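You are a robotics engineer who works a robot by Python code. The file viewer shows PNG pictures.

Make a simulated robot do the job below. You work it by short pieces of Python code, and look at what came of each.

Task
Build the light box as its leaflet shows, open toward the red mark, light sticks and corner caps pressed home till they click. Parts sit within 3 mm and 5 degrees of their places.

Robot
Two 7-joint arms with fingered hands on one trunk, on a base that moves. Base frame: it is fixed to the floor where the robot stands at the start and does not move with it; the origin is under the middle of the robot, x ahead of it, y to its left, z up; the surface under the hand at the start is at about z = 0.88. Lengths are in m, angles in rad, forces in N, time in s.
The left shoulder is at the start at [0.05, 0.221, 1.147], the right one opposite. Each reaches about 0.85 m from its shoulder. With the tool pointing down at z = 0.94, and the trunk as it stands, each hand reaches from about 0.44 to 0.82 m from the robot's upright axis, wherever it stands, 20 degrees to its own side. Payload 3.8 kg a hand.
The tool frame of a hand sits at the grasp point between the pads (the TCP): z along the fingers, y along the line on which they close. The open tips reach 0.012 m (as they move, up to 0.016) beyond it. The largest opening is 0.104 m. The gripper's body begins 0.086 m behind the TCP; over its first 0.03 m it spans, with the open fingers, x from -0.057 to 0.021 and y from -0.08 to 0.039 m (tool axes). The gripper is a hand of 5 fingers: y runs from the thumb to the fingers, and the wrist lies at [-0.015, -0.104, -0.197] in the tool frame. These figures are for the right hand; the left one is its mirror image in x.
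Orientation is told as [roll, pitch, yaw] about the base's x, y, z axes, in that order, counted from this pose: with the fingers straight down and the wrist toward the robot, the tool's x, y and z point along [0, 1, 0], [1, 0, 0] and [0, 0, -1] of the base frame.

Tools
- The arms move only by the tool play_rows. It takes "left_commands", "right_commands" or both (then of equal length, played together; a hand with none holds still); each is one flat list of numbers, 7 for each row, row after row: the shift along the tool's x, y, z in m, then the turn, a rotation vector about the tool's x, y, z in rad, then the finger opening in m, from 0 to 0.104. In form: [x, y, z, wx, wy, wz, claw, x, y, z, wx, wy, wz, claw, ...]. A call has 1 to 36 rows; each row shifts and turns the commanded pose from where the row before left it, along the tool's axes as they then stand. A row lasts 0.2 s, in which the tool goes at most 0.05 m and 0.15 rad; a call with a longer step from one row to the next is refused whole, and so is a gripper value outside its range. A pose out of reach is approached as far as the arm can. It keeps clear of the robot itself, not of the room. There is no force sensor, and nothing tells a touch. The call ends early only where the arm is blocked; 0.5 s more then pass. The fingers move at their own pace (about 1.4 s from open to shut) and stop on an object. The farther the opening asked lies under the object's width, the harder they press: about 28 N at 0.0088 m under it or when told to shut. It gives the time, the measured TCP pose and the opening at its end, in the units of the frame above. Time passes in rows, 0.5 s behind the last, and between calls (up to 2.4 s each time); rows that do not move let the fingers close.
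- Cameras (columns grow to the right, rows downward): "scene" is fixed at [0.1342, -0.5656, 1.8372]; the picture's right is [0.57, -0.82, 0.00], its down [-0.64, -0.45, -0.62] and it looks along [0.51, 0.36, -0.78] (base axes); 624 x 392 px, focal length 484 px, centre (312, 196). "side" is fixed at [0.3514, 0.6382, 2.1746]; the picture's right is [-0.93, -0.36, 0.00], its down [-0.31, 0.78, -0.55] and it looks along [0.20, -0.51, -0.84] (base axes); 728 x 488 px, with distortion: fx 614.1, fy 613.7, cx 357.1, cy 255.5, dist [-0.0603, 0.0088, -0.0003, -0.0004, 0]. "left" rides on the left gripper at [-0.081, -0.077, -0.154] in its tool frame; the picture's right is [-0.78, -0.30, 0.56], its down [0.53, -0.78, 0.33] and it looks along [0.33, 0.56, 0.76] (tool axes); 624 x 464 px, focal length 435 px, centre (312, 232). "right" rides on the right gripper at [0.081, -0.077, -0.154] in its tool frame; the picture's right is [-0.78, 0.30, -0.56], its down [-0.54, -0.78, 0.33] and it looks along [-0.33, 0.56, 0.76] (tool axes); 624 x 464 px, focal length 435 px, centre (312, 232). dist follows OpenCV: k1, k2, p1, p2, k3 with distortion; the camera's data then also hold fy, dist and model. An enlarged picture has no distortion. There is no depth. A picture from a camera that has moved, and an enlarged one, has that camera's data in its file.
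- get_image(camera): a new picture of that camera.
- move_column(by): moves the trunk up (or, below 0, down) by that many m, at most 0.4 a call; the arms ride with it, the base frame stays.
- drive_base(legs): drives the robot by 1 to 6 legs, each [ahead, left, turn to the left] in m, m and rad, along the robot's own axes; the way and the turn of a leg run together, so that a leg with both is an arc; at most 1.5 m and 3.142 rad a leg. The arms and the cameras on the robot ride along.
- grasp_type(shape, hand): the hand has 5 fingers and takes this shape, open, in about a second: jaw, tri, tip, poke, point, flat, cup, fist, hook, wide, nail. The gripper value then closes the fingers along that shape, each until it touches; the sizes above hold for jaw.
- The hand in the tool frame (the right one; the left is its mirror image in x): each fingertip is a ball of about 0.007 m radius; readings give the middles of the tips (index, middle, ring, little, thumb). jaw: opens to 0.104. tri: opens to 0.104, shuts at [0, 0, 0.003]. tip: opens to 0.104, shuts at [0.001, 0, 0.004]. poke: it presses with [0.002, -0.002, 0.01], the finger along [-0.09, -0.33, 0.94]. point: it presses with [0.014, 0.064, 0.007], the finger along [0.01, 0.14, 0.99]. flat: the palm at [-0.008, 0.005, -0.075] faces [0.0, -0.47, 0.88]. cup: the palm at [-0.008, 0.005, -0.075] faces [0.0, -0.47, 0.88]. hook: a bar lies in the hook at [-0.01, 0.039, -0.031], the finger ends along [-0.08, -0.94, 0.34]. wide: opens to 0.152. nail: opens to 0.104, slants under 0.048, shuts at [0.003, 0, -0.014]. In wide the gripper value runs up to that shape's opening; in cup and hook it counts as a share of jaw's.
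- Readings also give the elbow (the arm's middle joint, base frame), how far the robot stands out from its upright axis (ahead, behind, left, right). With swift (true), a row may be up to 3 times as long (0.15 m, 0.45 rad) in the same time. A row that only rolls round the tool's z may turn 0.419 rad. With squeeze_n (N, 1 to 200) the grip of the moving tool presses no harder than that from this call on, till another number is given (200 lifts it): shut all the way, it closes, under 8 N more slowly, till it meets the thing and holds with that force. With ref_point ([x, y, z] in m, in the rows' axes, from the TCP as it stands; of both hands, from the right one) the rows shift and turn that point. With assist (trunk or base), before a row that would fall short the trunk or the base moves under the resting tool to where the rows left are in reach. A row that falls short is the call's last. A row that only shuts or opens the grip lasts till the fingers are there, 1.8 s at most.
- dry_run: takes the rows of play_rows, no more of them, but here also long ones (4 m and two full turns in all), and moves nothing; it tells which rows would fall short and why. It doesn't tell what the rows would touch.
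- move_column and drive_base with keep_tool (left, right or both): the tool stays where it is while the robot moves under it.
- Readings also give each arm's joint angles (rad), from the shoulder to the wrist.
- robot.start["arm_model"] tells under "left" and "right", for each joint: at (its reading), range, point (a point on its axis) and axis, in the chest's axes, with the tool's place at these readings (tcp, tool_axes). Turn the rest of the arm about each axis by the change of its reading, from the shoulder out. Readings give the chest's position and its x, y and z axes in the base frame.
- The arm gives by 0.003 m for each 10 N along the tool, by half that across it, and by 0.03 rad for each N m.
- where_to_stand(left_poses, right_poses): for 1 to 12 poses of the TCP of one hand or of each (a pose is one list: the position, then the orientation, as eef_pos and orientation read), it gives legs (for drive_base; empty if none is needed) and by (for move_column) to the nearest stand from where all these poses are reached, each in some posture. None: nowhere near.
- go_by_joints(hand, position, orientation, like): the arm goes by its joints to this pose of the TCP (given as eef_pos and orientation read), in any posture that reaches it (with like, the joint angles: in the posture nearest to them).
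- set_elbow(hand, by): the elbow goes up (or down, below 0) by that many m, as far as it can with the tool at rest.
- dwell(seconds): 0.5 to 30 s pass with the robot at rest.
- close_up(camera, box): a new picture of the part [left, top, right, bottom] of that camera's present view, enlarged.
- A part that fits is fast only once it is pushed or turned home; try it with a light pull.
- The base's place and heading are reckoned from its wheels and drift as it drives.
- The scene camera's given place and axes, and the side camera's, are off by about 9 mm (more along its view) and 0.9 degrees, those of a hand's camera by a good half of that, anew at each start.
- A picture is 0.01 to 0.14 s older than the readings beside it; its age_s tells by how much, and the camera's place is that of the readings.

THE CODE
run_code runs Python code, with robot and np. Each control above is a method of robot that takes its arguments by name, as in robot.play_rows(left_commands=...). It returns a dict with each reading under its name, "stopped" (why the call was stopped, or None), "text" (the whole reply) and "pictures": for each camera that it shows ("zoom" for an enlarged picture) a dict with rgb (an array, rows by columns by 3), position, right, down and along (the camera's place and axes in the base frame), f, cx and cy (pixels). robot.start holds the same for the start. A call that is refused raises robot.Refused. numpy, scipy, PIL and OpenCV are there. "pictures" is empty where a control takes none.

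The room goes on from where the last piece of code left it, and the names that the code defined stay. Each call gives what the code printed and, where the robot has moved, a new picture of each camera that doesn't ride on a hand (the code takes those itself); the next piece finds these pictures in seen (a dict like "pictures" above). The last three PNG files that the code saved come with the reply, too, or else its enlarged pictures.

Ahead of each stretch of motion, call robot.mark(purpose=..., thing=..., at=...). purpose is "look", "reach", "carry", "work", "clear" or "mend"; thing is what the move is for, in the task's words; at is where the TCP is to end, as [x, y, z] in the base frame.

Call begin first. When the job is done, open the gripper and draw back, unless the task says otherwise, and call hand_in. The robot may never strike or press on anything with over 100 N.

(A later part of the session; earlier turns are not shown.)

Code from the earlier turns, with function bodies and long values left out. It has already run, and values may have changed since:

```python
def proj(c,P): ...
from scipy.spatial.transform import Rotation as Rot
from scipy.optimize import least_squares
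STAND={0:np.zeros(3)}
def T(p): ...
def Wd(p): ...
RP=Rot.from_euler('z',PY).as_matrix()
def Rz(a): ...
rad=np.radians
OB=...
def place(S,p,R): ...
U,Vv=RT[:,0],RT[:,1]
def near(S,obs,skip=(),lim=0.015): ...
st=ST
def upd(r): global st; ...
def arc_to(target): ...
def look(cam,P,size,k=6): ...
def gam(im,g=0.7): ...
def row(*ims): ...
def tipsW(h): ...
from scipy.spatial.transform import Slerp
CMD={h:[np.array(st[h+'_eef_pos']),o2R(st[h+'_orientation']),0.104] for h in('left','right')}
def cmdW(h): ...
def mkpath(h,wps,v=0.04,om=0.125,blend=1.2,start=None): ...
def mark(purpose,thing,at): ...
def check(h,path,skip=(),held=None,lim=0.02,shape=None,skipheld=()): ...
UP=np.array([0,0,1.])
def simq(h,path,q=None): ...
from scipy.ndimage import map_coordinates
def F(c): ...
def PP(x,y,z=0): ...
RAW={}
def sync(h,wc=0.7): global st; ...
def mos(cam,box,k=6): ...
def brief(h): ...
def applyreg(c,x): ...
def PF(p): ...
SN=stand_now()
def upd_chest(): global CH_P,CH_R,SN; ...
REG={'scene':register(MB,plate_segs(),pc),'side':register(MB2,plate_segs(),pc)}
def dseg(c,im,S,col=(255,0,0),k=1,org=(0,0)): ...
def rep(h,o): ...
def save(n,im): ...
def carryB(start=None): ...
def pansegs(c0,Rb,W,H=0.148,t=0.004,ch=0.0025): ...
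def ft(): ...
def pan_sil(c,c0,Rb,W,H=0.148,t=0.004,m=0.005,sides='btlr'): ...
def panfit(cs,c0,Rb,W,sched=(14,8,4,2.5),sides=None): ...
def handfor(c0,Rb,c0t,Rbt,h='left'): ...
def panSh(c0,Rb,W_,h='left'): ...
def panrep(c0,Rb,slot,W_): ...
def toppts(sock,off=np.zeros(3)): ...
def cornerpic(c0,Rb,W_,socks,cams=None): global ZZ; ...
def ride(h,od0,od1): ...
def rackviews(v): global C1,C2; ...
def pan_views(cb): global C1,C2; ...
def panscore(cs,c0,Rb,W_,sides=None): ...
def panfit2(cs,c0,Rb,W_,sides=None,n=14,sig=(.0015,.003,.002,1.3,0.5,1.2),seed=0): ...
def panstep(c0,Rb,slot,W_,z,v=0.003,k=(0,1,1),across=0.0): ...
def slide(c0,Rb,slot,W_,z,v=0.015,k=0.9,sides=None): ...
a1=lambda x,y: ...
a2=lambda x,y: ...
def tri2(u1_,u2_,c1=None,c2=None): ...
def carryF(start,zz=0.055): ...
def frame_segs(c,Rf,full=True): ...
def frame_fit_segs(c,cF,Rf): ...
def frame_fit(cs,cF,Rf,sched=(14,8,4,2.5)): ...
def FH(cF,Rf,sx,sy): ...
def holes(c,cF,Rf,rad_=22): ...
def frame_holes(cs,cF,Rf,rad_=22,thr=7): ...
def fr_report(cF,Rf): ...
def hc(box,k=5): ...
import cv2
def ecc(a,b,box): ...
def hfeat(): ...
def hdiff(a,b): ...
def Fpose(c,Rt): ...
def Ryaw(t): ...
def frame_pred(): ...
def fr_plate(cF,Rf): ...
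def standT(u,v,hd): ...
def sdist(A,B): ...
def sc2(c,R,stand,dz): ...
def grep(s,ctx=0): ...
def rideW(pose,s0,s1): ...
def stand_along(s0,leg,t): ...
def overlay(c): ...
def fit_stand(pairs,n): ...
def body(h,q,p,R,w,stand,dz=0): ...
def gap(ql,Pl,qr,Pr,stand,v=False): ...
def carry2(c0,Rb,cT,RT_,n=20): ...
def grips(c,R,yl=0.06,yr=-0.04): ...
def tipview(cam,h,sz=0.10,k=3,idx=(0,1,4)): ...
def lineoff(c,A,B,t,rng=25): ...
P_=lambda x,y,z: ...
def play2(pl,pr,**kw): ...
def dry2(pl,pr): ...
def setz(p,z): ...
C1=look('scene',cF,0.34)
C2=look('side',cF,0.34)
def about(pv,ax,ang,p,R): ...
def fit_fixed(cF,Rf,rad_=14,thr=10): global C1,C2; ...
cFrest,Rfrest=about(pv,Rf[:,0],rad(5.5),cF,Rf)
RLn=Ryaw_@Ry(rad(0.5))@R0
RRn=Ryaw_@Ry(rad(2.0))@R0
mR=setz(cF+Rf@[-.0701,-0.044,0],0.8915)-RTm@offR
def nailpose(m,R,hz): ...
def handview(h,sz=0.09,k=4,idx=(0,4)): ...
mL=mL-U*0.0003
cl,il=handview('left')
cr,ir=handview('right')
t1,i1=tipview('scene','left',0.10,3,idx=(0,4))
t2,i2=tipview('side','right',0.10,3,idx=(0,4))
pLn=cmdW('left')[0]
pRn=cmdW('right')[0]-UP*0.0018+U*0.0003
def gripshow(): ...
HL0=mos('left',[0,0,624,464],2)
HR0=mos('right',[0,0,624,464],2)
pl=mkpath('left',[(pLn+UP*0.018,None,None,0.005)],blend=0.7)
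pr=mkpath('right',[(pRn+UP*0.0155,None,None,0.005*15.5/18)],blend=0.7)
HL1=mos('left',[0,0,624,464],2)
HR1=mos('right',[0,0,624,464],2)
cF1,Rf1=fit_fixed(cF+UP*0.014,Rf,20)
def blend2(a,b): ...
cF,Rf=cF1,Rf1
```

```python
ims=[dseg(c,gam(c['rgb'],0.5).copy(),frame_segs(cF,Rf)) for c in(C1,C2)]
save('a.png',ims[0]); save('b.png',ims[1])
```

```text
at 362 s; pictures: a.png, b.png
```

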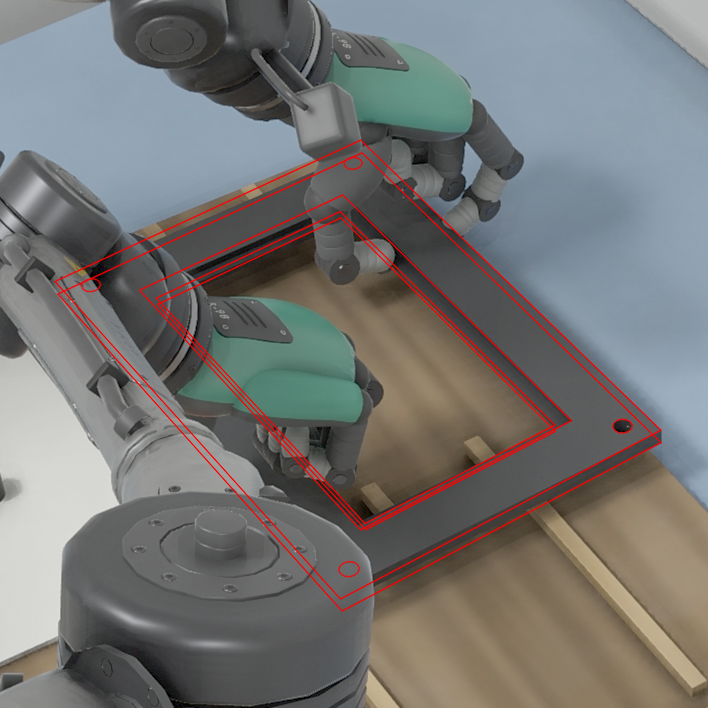

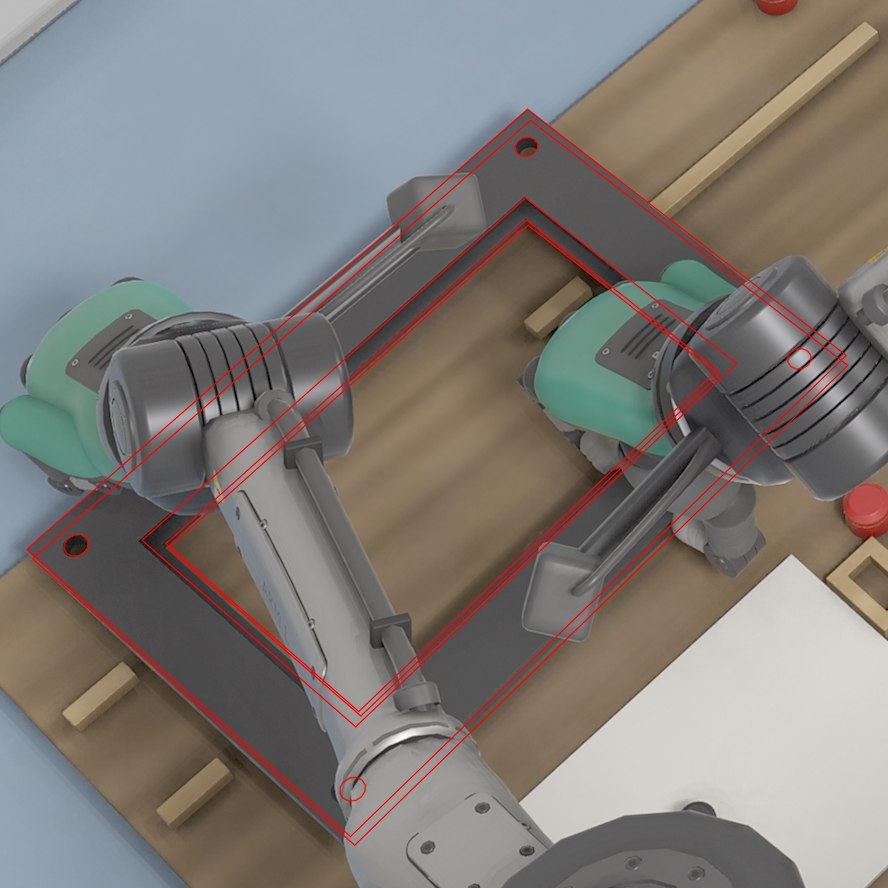

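```python
def sil_meas(c,cF,Rf,rng=10,step=0.008,minc=14):
    """silhouette edge samples: dark frame inside, brighter or coloured outside"""
    f=F(c); im=cv2.GaussianBlur(gam(c['rgb'],0.5).astype(np.float32),(0,0),0.8); g=im.max(2); cam=(f['position']-cF)@Rf; out=[]
    E=[]
    a_,b_=.0877,.1277
    for s in(1,-1):
        z=-.008 if cam[0]*s>a_ else 0; E.append(([s*a_,-b_+.004,z],[s*a_,b_-.004,z],[s,0,0]))
        z=-.008 if cam[1]*s>b_ else 0; E.append(([-a_+.004,s*b_,z],[a_-.004,s*b_,z],[0,s,0]))
        E.append(([s*.0525,-.088,-.008 if cam[0]*s<.0525 else -.004],[s*.0525,.088,-.008 if cam[0]*s<.0525 else -.004],[-s,0,0]))
        E.append(([-.048,s*.0925,-.008 if cam[1]*s<.0925 else -.004],[.048,s*.0925,-.008 if cam[1]*s<.0925 else -.004],[0,-s,0]))
    s_=np.arange(-rng-5,rng+5.01,0.25)
    for A,B,o in E:
        A,B,o=map(np.array,(A,B,o))
        for t in np.linspace(0,1,int(np.linalg.norm(B-A)/step)):
            Pl=A+(B-A)*t; m,m2,m3=proj(f,np.array([cF+Rf@Pl,cF+Rf@(Pl+(B-A)*0.01),cF+Rf@(Pl+o*0.002)])); d=(m2-m)/np.linalg.norm(m2-m); n=np.array([-d[1],d[0]]); n*=np.sign(n@(m3-m))
            X=m+s_[:,None,None]*n+np.arange(-3,4)[None,:,None]*d
            if X.min()<2 or X[...,0].max()>g.shape[1]-3 or X[...,1].max()>g.shape[0]-3: continue
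            v=map_coordinates(g,[X[...,1],X[...,0]],order=1).mean(1); gr=np.gradient(v)[20:-20]; i=gr.argmax()+20
            ci=im[int(X[i-14,3,1]),int(X[i-14,3,0])]; co=im[int(X[i+14,3,1]),int(X[i+14,3,0])]
            if v[i+12]-v[i-12]>minc and ci.max()<105 and np.ptp(ci)<12 and (np.ptp(co)>14 or co.min()>135) and 20<i<len(v)-21: out.append((c,Pl,m+s_[i]*n,n))
    return out
def frame_pose(cs,cF,Rf,pts=(),rad_=14,thr=11,sched=(12,5,3),verbose=True):
    pts=list(pts)
    for c in cs:
        if c['cam'] in('scene','side'): pts+=[(c,np.array([sx*.075,sy*.115,0]),u) for sx,sy,u,s in holes(c,cF,Rf,rad_) if s>thr]
    for rng in sched:
        M=[m for c in cs for m in sil_meas(c,cF,Rf,rng)]; c0,Rb=cF,Rf
        def res(x):
            c1,R1=c0+x[:3],Rot.from_rotvec(x[3:]).as_matrix()@Rb
            r=np.array([(proj(F(c),c1+R1@P)[0]-u)@n for c,P,u,n in M]); k=max(0.7,rng/5)
            return np.r_[0.4*np.sign(r)*k*np.sqrt(np.log1p((r/k)**2)),np.concatenate([proj(F(c),c1+R1@P)[0]-u for c,P,u in pts]+[np.zeros(0)]),x/[.01,.01,.01,.1,.1,.1]]
        so=least_squares(res,np.zeros(6),x_scale=[.01]*3+[.1]*3); x=so.x; cF,Rf=c0+x[:3],Rot.from_rotvec(x[3:]).as_matrix()@Rb
    if verbose: print(len(M),'edge samples, med',np.median(np.abs(so.fun[:len(M)]/0.4)).round(2),'pts',so.fun[len(M):-6].round(1),'sd',(np.sqrt(np.diag(np.linalg.inv(so.jac.T@so.jac)))*[1e3,1e3,1e3,57,57,57]).round(2))
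    return cF,Rf,M
cF1,Rf1,M=frame_pose([C1,C2],Wd([0.7677,0.479,0.9182]),Rz(rad(0.3))@Rfrest); fr_report(cF1,Rf1)
def showfit(cs,cF,Rf,M):
    L=[]
    for c in cs:
        im=dseg(c,gam(c['rgb'],0.5).copy(),frame_segs(cF,Rf))
        for c_,P,u,n in M:
            if c_ is c: cv2.circle(im,(int(u[0]),int(u[1])),2,(0,255,0),-1)
        L.append(im)
    return row(*L)
save('a.png',showfit([C1,C2],cF1,Rf1,M))
for h in('left','right'): print(h,((tipsW(h)[[0,4]]-cF1)@Rf1*1000).round(1).tolist())
```

```text
128 edge samples, med 0.29 pts [ 0.8 -0.2 -1.5  0.5  0.4 -0.4] sd [0.26 0.19 0.35 0.16 0.24 0.12]
centre [0.7677 0.4789 0.9166] axes in tray frame
 [[ 0.9991 -0.0416  0.0061]
 [ 0.0417  0.9991 -0.0042]
 [-0.0059  0.0045  1.    ]]
sag(far down) 0.34 roll 0.26 yaw 2.39
left [[93.8, 52.9, -3.9], [48.6, 54.6, -2.3]]
right [[-48.3, -38.5, -7.0], [-93.6, -38.4, -4.9]]
at 362 s; pictures: a.png
```

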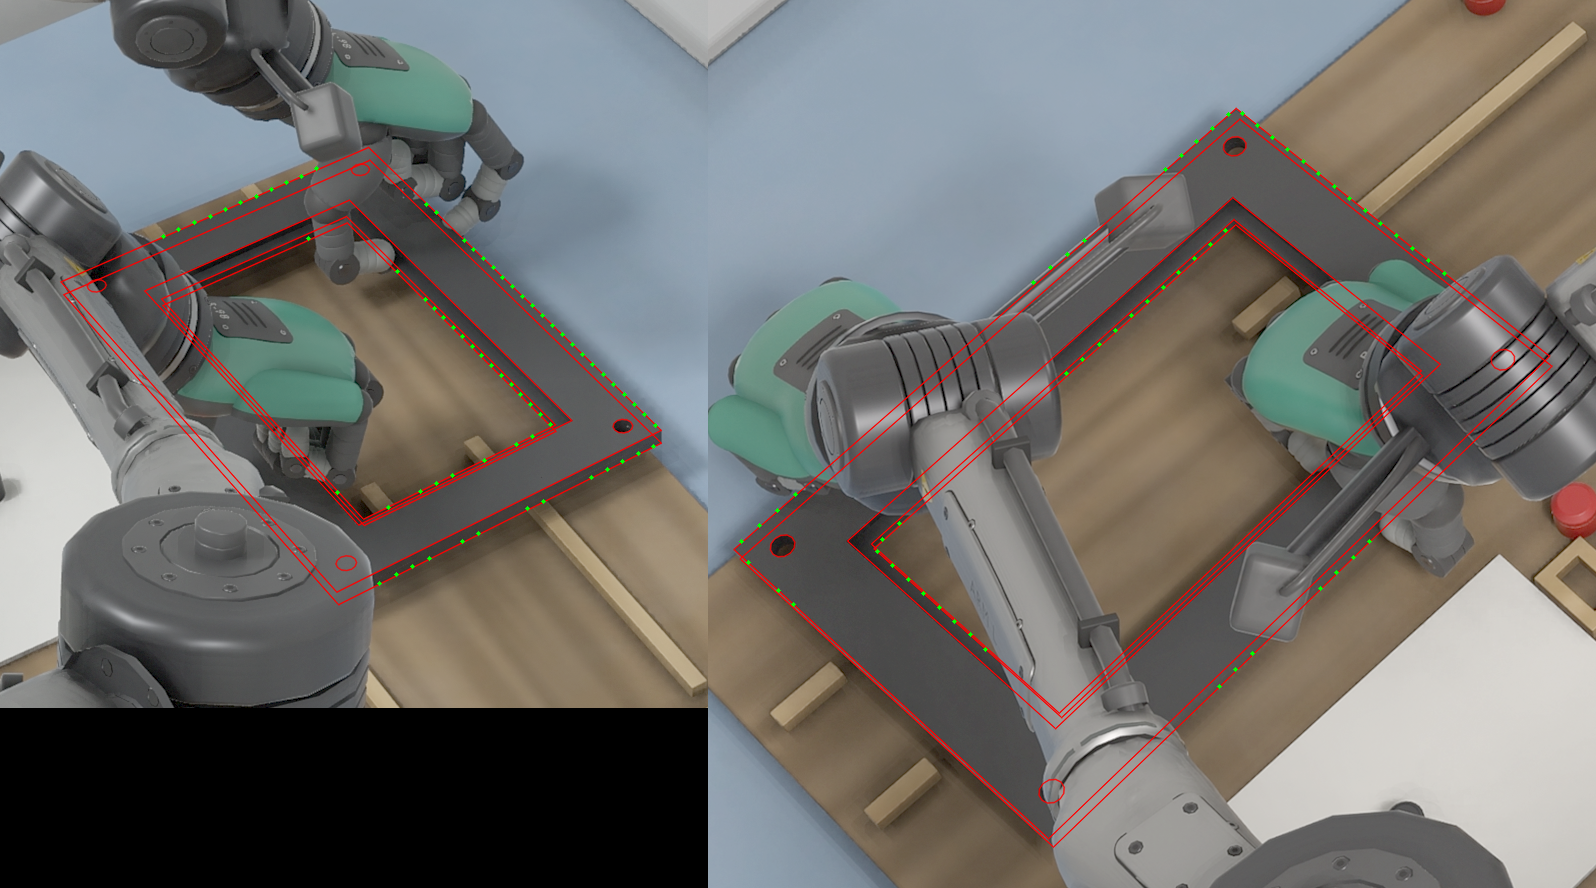

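```python
cF,Rf=cF1,Rf1; OB.pop('fr',None)
def both(wps,v=0.02,om=0.06,blend=1.2,start=None):
    """frame path -> the two hands' paths (rigid)"""
    c0,Rb=start or (cF,Rf)
    FP=mkpath('left',[(a[0],a[1],None)+tuple(a[2:]) for a in wps],v=v,om=om,blend=blend,start=(c0,Rb,0.0005)); out=[]
    for h in('left','right'):
        p,R=cmdW(h); out.append([(c+Rr@Rf.T@(p-cF),Rr@Rf.T@R,CMD[h][2]) for c,Rr,_ in FP])
    return out[0],out[1],FP
SB3=standT(0.175,-0.07,-20)
cT,RT_=rideW((PP(0,0,0.208),RP),SB3,SN); print(T(cT))
def Rmid(t): return Slerp([0,1],Rot.from_matrix([Rf,RT_]))(t).as_matrix()
mid=setz(cF+(cT-cF)*0.6,0.955)
pl,pr,FP=both([(cF+UP*0.016,Rmid(0.03),0.008),(mid,Rmid(0.6))],v=0.018,om=0.055); print(len(pl))
pl2,pr2,FP2=both([(cT,RT_)],v=0.02,om=0.055,start=FP[-1][:2]); print(len(pl2))
heldS=np.array([[x,y,-0.004,0.005] for x in np.linspace(-.084,.084,9) for y in np.linspace(-.124,.124,13) if abs(x)>.055 or abs(y)>.095])
def checkF(FP,lim=0.04):
    o={}
    for i,a in enumerate(FP):
        for n,d in near(place(heldS,a[0],a[1]),OB,lim=lim).items():
            if d<o.get(n,(999,))[0]: o[n]=(d,i)
    print('frame near',o)
checkF(FP+FP2)
oL=simq('left',pl+pl2); oR=simq('right',pr+pr2); rep('left',oL); rep('right',oR)
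print([gap(a[0],x,b[0],y,SN) for a,b,x,y in list(zip(oL,oR,pl+pl2,pr+pr2))[::2]])
dry2(pl+pl2,pr+pr2)
leg=arc_to(SB3); sts=[stand_along(SN,leg,t) for t in np.linspace(0,1,25)]; print(np.round(leg,3))
checkF([rideW((cT,RT_),SN,s) for s in sts],0.08)
for h,P in(('left',pl2),('right',pr2)): check(h,[(*rideW(P[-1][:2],SN,s),0.035) for s in sts],lim=0.06,shape='tip')
print([T(rideW((cT,RT_),SN,s)[0]).round(2).tolist() for s in sts[::4]])
```

```text
[0.7207 0.4131 1.1161]
13
11
frame near {'railF': (8.5, 0), 'railN': (10.7, 0), 'tray': (15.7, 0), 'table': (22.3, 0), 'lid': (27.5, 0), 'c1': (36.0, 0), 'knob': (36.8, 10)}
err 0.0 {} end [ 1.83  0.57 -1.78  1.62  1.11 -1.53  1.68] marg [1.14 0.78 0.66 0.83 1.56 0.48 1.32] maxstep 0.13 elbow [0.4  0.66 1.32]
err 0.0 {} end [ 1.63  0.65 -1.54  1.79  1.27 -1.09  0.6 ] marg [1.33 0.48 0.87 0.72 1.59 0.7  1.44] maxstep 0.07 elbow [ 0.54 -0.06  1.28]
[16, 18, 27, 38, 39, 39, 39, 39, 39, 39, 39, 39]
['every row is in reach']
[ 0.003 -0.331 -0.545]
frame near {'PLF': (29.0, 13), 'pL': (51.0, 14), 'pB': (51.0, 16), 'PLN': (29.0, 23), 'PRF': (29.0, 24), 'PRN': (29.0, 24), 'pR': (51.4, 24)}
25 rows; near: {'PLF': (10.0, 21), 'pL': (33.3, 22), 'pB': (32.0, 22)}
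25 rows; near: {'PLF': (16.1, 17), 'pL': (28.1, 17), 'pB': (38.5, 17), 'PLN': (49.6, 18), 'PRN': (55.3, 24)}
[[0.72, 0.41, 1.12], [0.74, 0.31, 1.12], [0.75, 0.21, 1.12], [0.76, 0.1, 1.12], [0.75, -0.0, 1.12], [0.73, -0.11, 1.12], [0.7, -0.21, 1.12]]
at 362 s; pictures: scene, side
```

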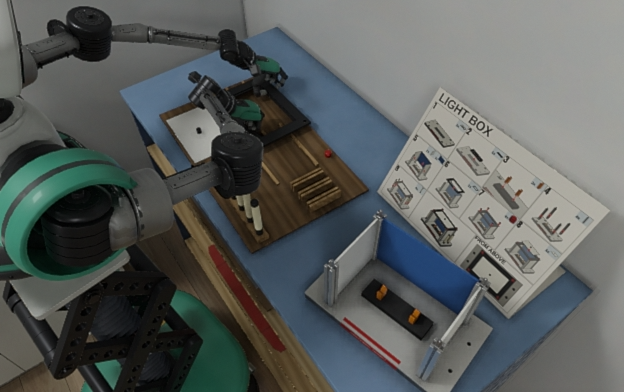

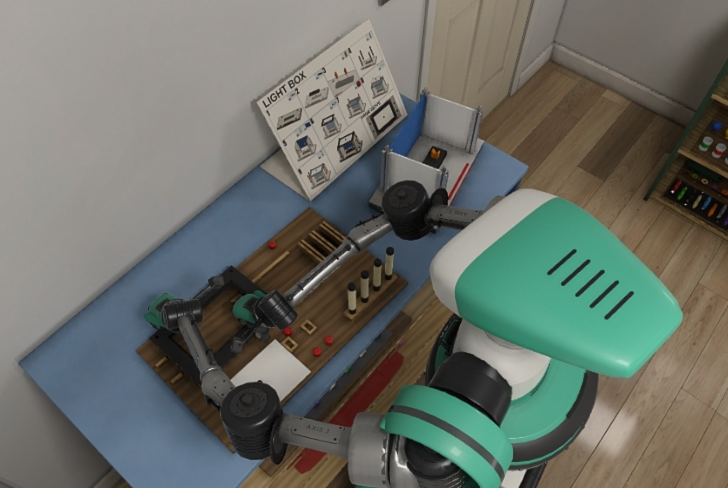

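```python
play2(pl,pr)
HL2=mos('left',[0,0,624,464],2); HR2=mos('right',[0,0,624,464],2)
def fixed_pose(c,R,**kw):
    global C1,C2,M_
    C1=look('scene',c,0.36); C2=look('side',c,0.36); applyreg(C1,REG['scene']); applyreg(C2,REG['side'])
    c1,R1,M_=frame_pose([C1,C2],c,R,**kw); return c1,R1
cF1,Rf1=fixed_pose(*FP[-1][:2]); fr_report(cF1,Rf1); print('vs plan',((cF1-FP[-1][0])*1000).round(1),np.degrees(Rot.from_matrix(FP[-1][1].T@Rf1).as_rotvec()).round(2))
for h in('left','right'): print(h,np.round(np.array(st[h+'_fingertips'])[[0,4]]*1000,1).tolist(),((tipsW(h)[[0,4]]-cF1)@Rf1*1000).round(1).tolist())
save('c.png',row(blend2(HL1,HL2),blend2(HR1,HR2))); save('a.png',showfit([C1,C2],cF1,Rf1,M_))
```

```text
t 365.7 cmdT [0.7754 0.5229 0.9379] meas-cmd [1.2 1.1 1.4] [-0.21 -0.15 -0.05] w 0.0289 q [ 1.58  0.52 -1.94  1.37  0.93 -1.02  1.47] elbowT [0.4  0.64 1.26]
t 365.7 cmdT [0.6976 0.3698 0.9347] meas-cmd [ 2.  -0.  -1.9] [ 0.14 -0.05  0.16] w 0.0285 q [ 1.38  0.45 -1.7   1.65  0.78 -1.04  1.14] elbowT [ 0.54 -0.01  1.21]
171 edge samples, med 0.48 pts [ 0.  -0.  -0.3 -0.1  0.3  0.3 -0.6  0.8  0.1  0.5  0.  -0.2 -0.8 -1.9] sd [0.16 0.13 0.22 0.1  0.14 0.07]
centre [0.7393 0.4394 0.9547] axes in tray frame
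 [[ 0.8773 -0.4798  0.0066]
 [ 0.4799  0.8773 -0.011 ]
 [-0.0005  0.0128  0.9999]]
sag(far down) 0.03 roll 0.73 yaw 28.68
vs plan [-0.2  0.1 -0.3] [ 0.6  -0.08 -0.27]
left [[-3.1, 20.6, -12.8], [-1.8, -23.6, -14.5]] [[92.7, 53.0, -4.3], [48.5, 54.4, -2.5]]
right [[2.2, 21.2, -14.1], [1.0, -23.2, -15.0]] [[-47.8, -39.0, -6.6], [-92.1, -40.2, -4.4]]
scaled
at 366 s; pictures: scene, side, c.png, a.png
```

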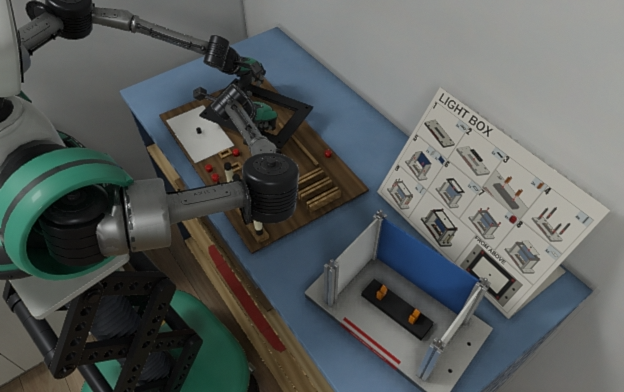

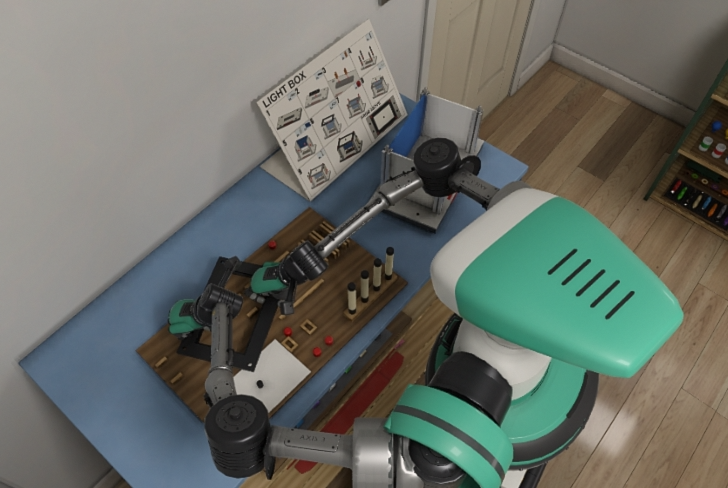

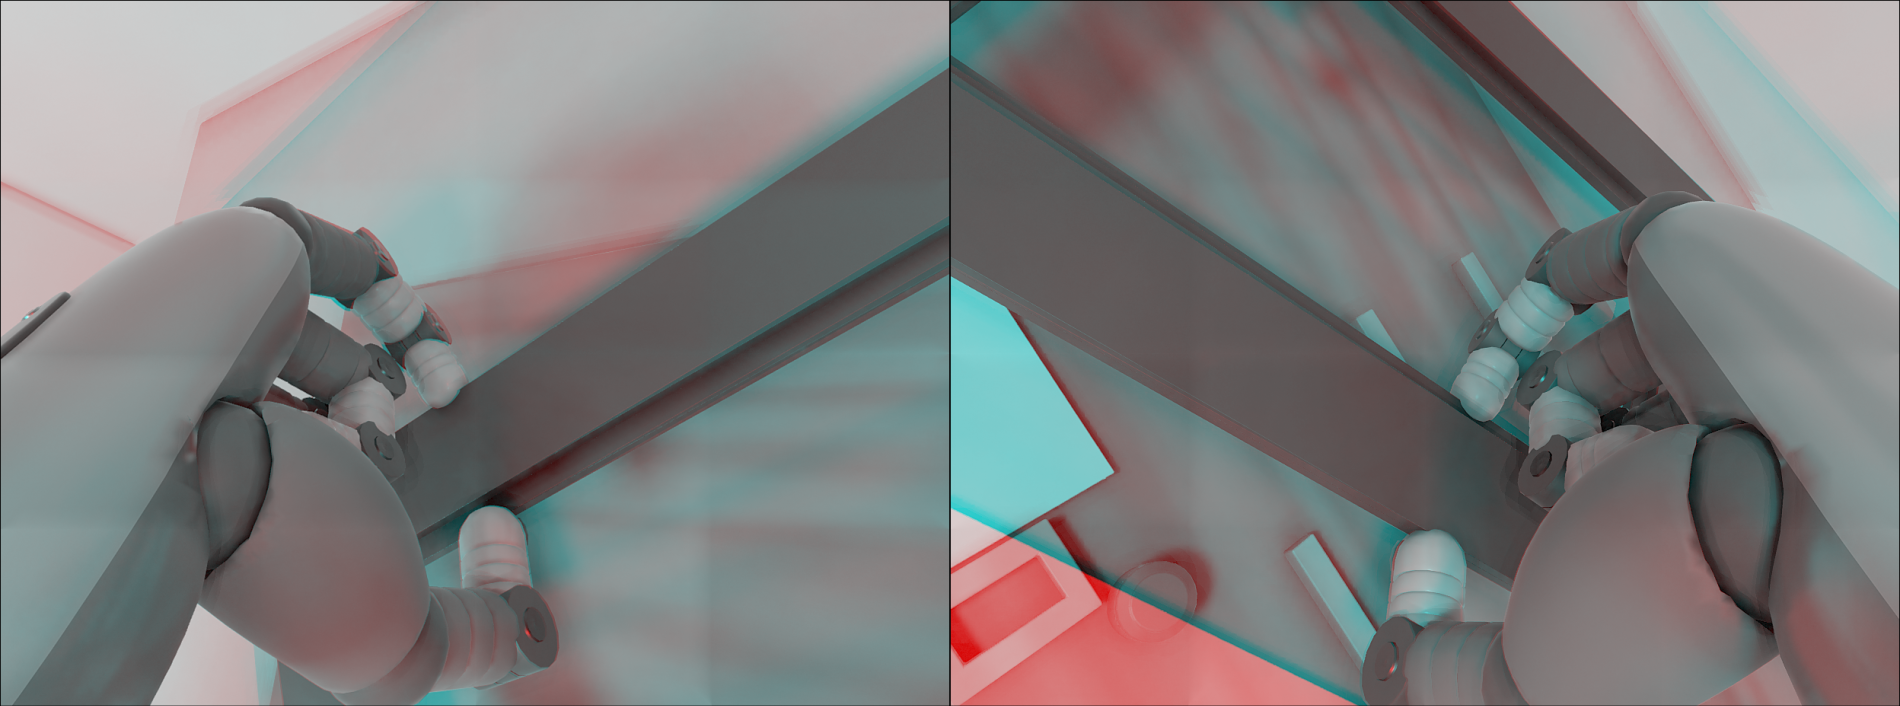

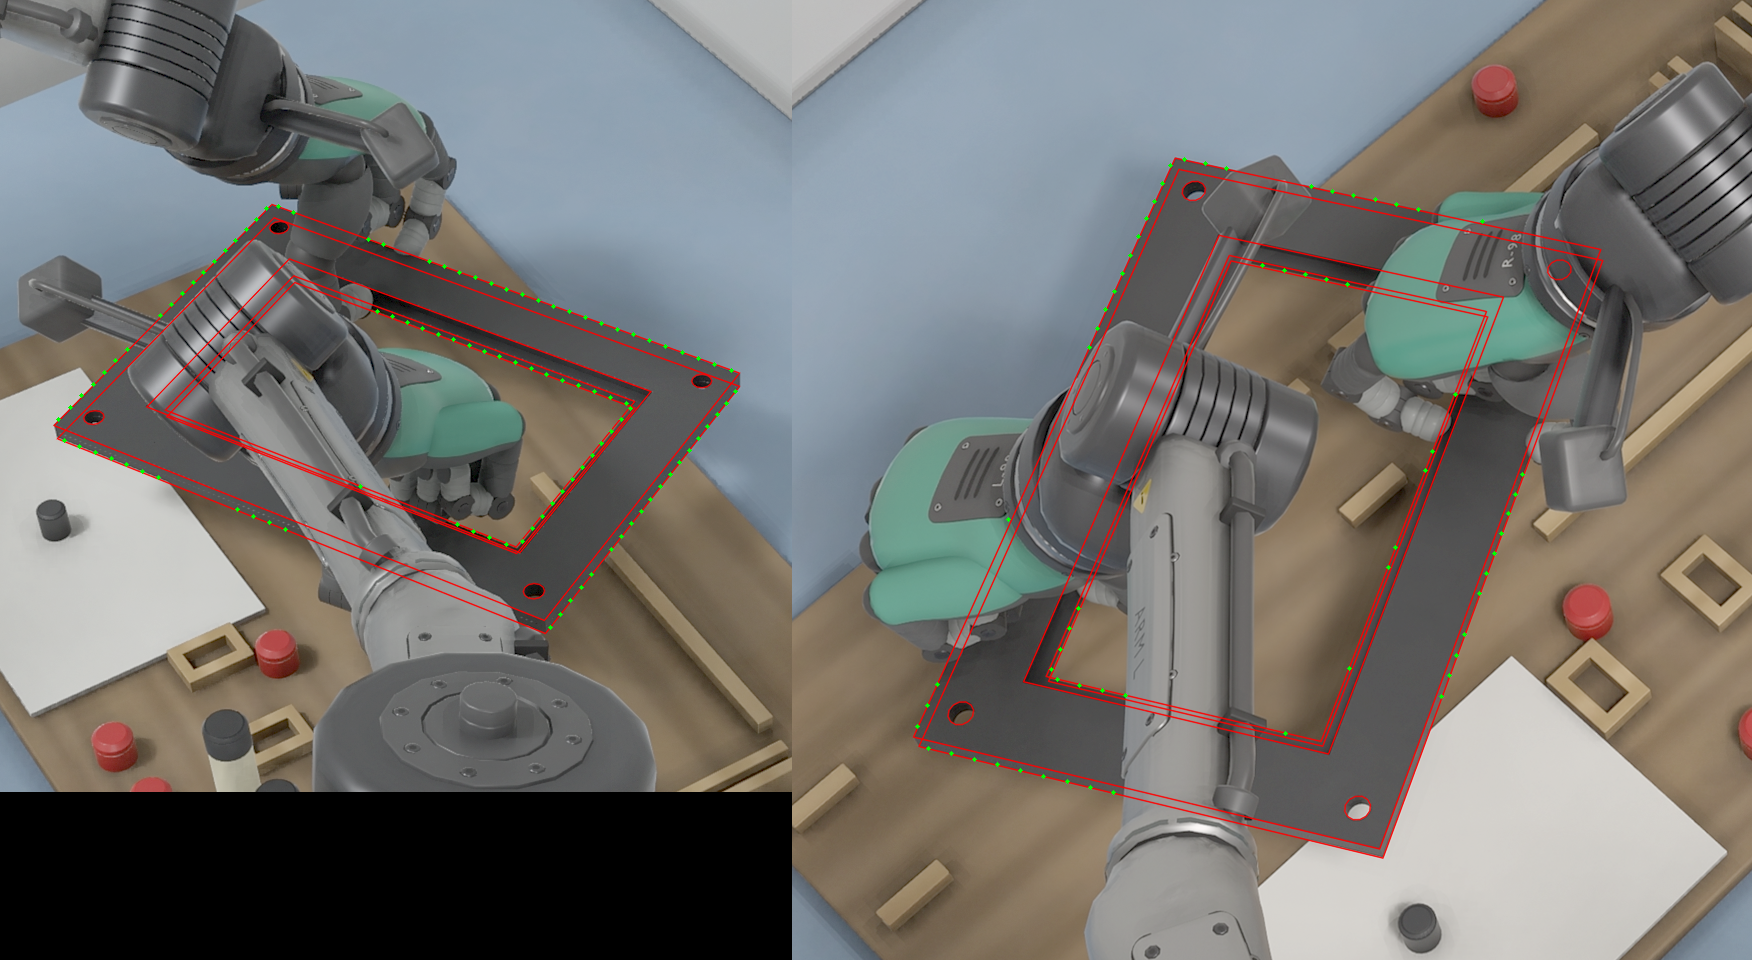

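```python
cF,Rf=cF1,Rf1
pl2,pr2,FP2=both([(cT,RT_)],v=0.02,om=0.055,blend=1.5); play2(pl2,pr2)
HL3=mos('left',[0,0,624,464],2); HR3=mos('right',[0,0,624,464],2)
cF1,Rf1=fixed_pose(cT,RT_); fr_report(cF1,Rf1); print('vs plan',((cF1-cT)*1000).round(1),np.degrees(Rot.from_matrix(RT_.T@Rf1).as_rotvec()).round(2))
def tiprep(cF1,Rf1):
    for h in('left','right'): print(h,np.round(np.array(st[h+'_fingertips'])[[0,4]]*1000,1).tolist(),((tipsW(h)[[0,4]]-cF1)@Rf1*1000).round(1).tolist())
tiprep(cF1,Rf1)
save('c.png',row(blend2(HL2,HL3),blend2(HR2,HR3))); save('a.png',showfit([C1,C2],cF1,Rf1,M_))
```

```text
t 368.5 cmdT [0.7295 0.5034 1.0986] meas-cmd [0.6 1.4 1.6] [-0.08 -0.3   0.3 ] w 0.0288 q [ 1.84  0.58 -1.8   1.63  1.12 -1.51  1.7 ] elbowT [0.38 0.65 1.33]
t 368.5 cmdT [0.7027 0.3338 1.0966] meas-cmd [ 2.7  0.1 -2. ] [0.22 0.17 0.05] w 0.0285 q [ 1.62  0.64 -1.52  1.78  1.26 -1.1   0.58] elbowT [ 0.53 -0.06  1.28]
190 edge samples, med 0.45 pts [-1.   1.1 -0.1  0.1 -0.3  0.4 -1.4  0.4 -1.8 -0.7 -1.  -0.9  0.7 -1.4] sd [0.13 0.11 0.16 0.09 0.09 0.06]
centre [0.7208 0.4135 1.1159] axes in tray frame
 [[ 0.6804 -0.7326  0.0203]
 [ 0.7329  0.6803 -0.0116]
 [-0.0054  0.0227  0.9997]]
sag(far down) 0.31 roll 1.3 yaw 47.13
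vs plan [ 0.3  0.3 -0.2] [1.3  0.31 0.47]
left [[-3.2, 22.8, -13.4], [-2.6, -23.7, -14.1]] [[95.0, 52.0, -4.1], [48.5, 52.8, -3.6]]
right [[2.1, 20.6, -13.1], [1.0, -23.2, -15.0]] [[-48.9, -39.3, -6.8], [-92.6, -40.0, -3.8]]
scaled
scaled
at 368 s; pictures: scene, side, c.png, a.png
```

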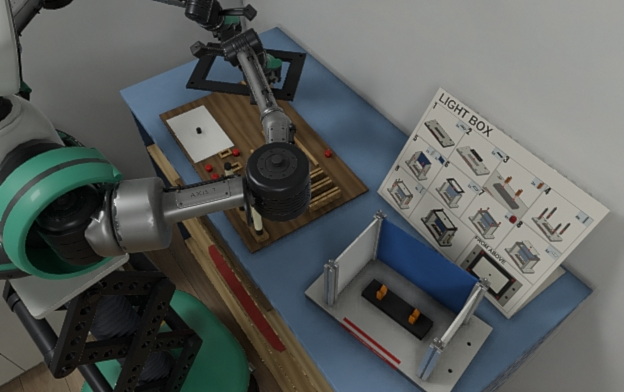

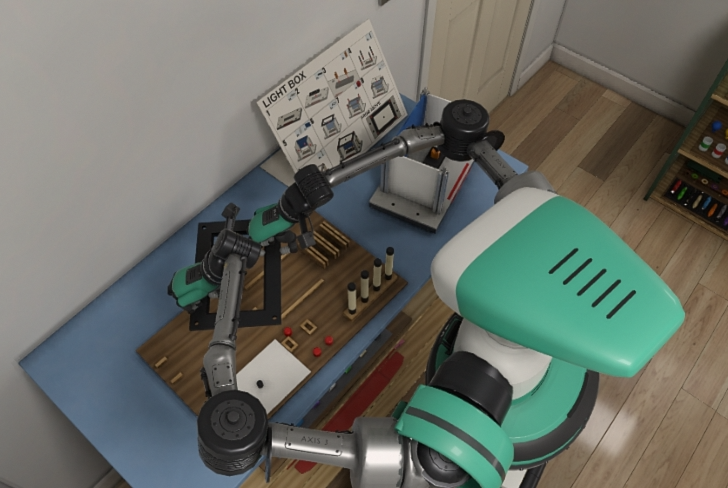

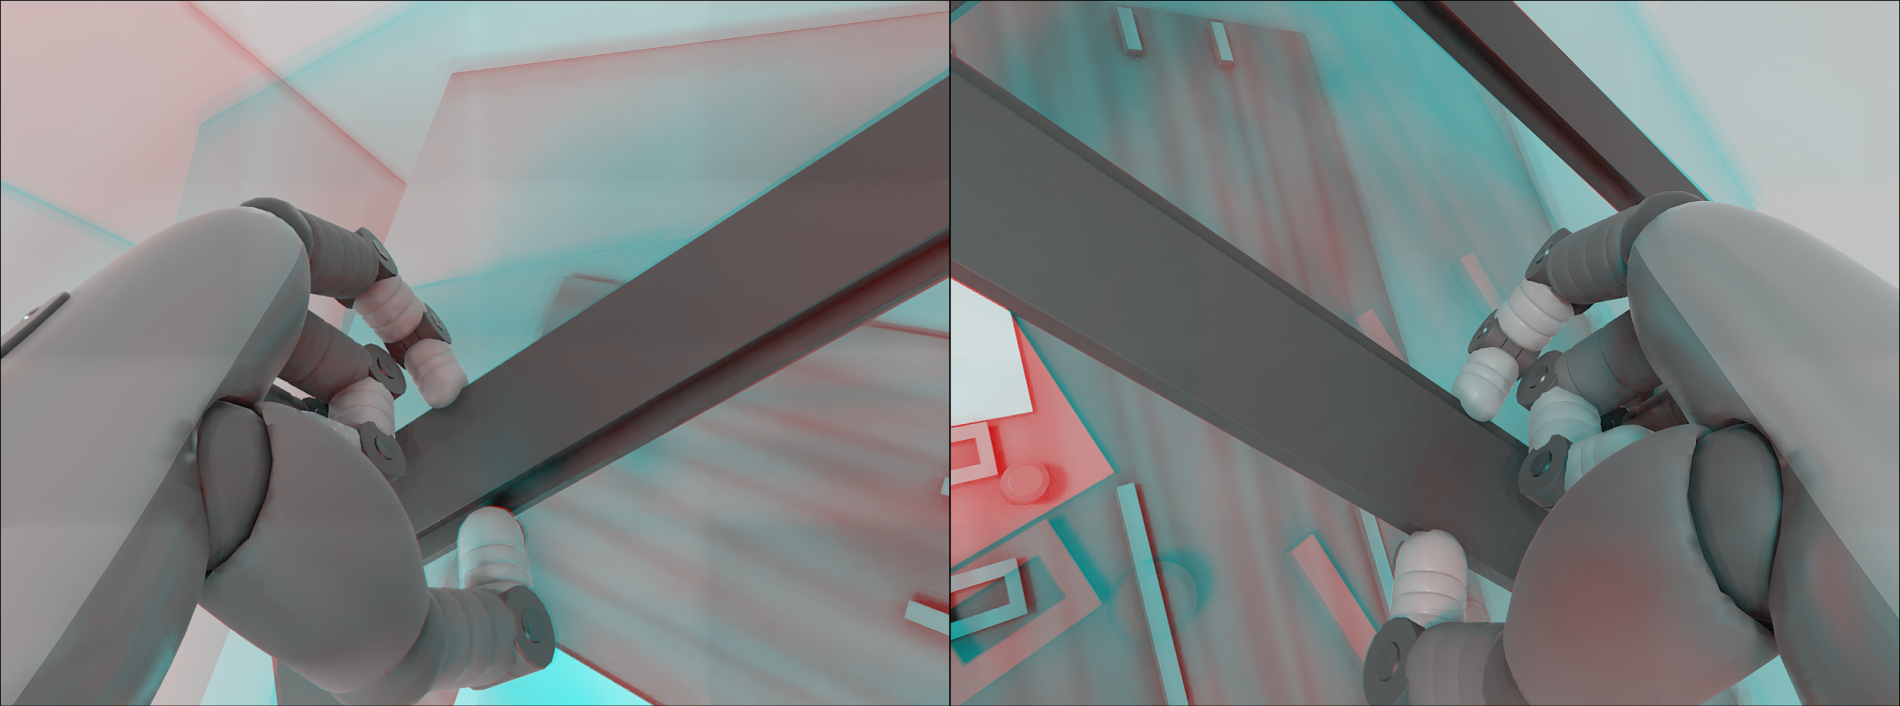

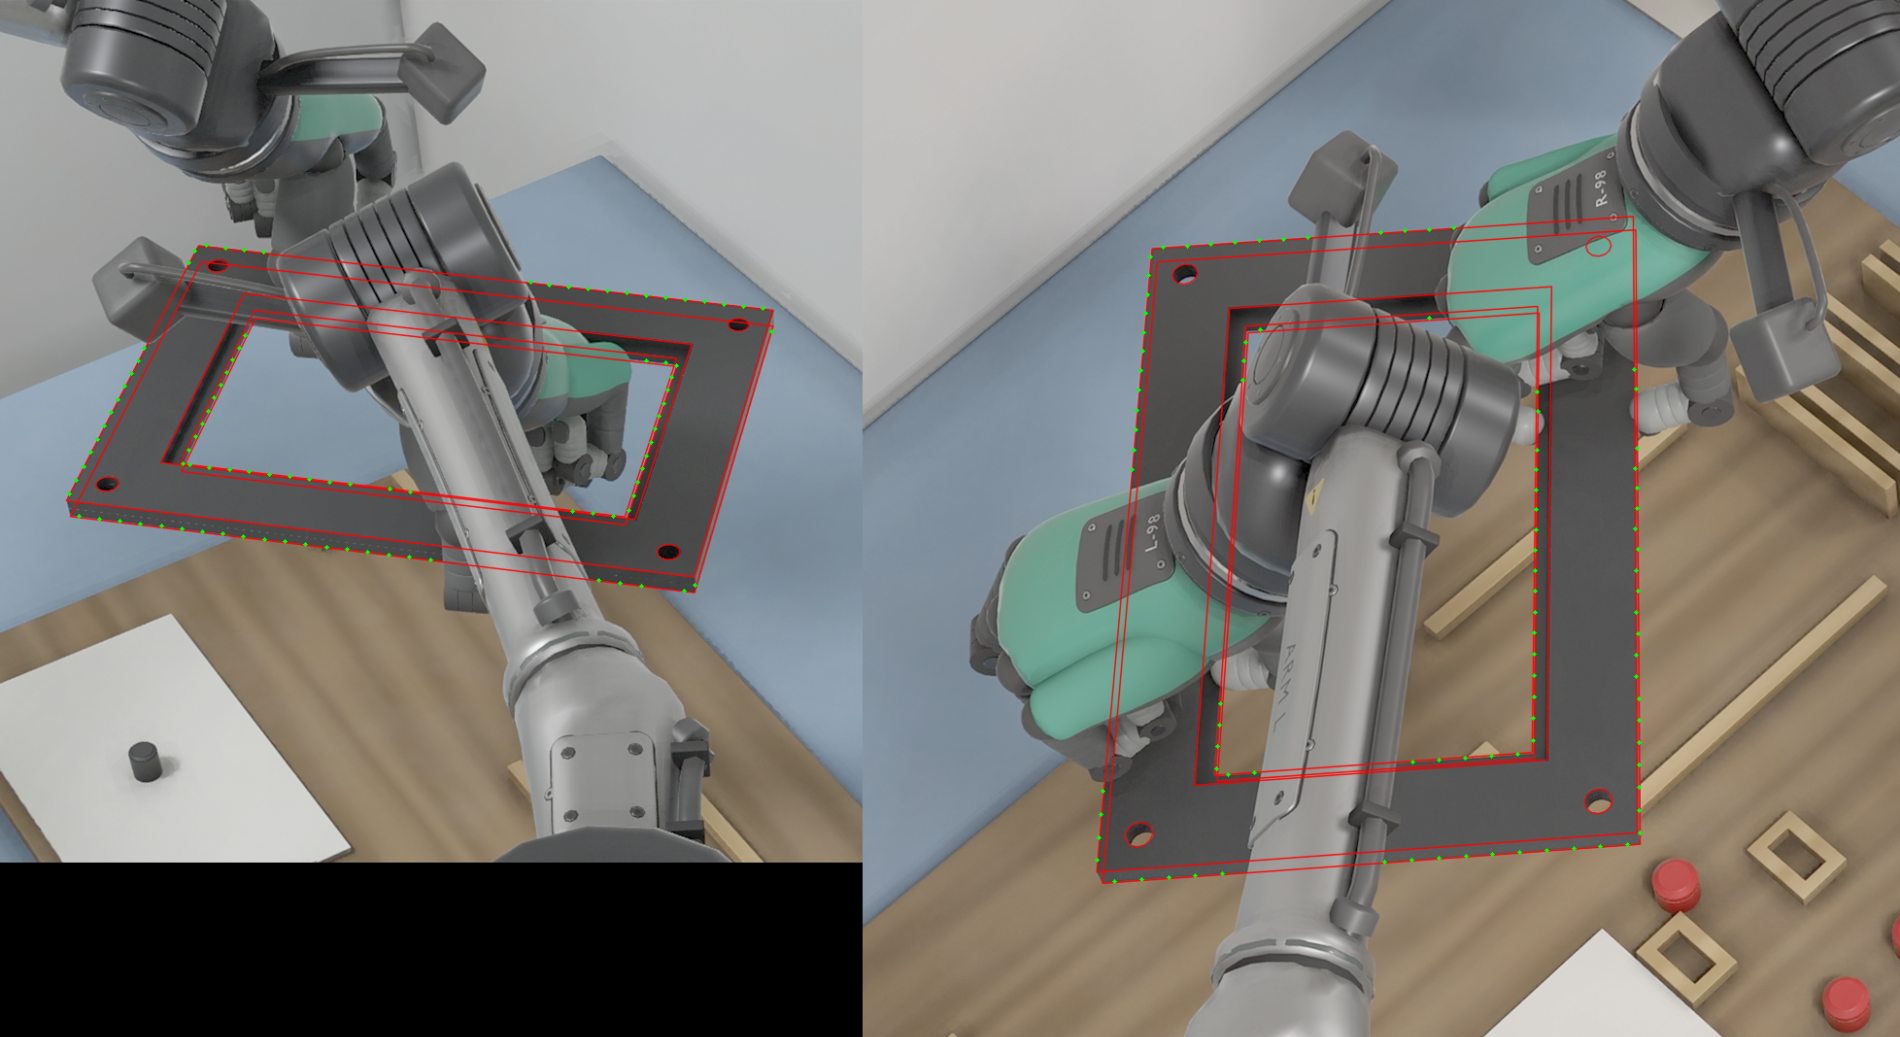

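```python
cF,Rf=cF1,Rf1
RAW0={h:RAW[h] for h in RAW}; SN0=SN.copy()
leg=arc_to(SB3); od0=np.array(st['robot x, y, heading'])
r=upd(robot.drive_base(legs=[leg])); print([l for l in r['text'].split('\n') if l.split(':')[0] not in st])
od1=np.array(st['robot x, y, heading']); print(od0,od1)
for h in('left','right'): ride(h,od0,od1)
STAND[5]=STAND[4].copy(); cur_stand=5; upd_chest()
for h in('left','right'): sync(h); brief(h)
cP,RPd=rideW((cF,Rf),SN0,SN); print(PF(cP))
C1=look('scene',cP,0.38); C2=look('side',cP,0.38); applyreg(C1,REG['scene']); applyreg(C2,REG['side'])
save('a.png',dseg(C1,gam(C1['rgb'],0.6).copy(),frame_segs(cP,RPd,False))); save('b.png',dseg(C2,gam(C2['rgb'],0.6).copy(),frame_segs(cP,RPd,False)))
HL4=mos('left',[0,0,624,464],2); HR4=mos('right',[0,0,624,464],2)
save('c.png',row(blend2(HL3,HL4),blend2(HR3,HR4)))
```

```text
[]
[ 0.2635  0.1626 -0.169 ] [ 0.1296 -0.1276 -0.697 ]
t 371.3 cmdT [ 0.76   -0.1175  1.0986] meas-cmd [3.1 2.2 2.8] [-0.15 -0.24  0.51] w 0.0286 q [ 1.84  0.58 -1.8   1.63  1.12 -1.51  1.7 ] elbowT [0.54 0.18 1.33]
t 371.3 cmdT [ 0.6514 -0.2505  1.0966] meas-cmd [ 4.4  0.8 -1.6] [ 0.39 -0.05  0.33] w 0.0285 q [ 1.62  0.64 -1.52  1.78  1.26 -1.1   0.58] elbowT [ 0.31 -0.51  1.28]
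[  7.31  15.49 207.75]
scaled
at 371 s; pictures: scene, side, a.png, b.png, c.png
```

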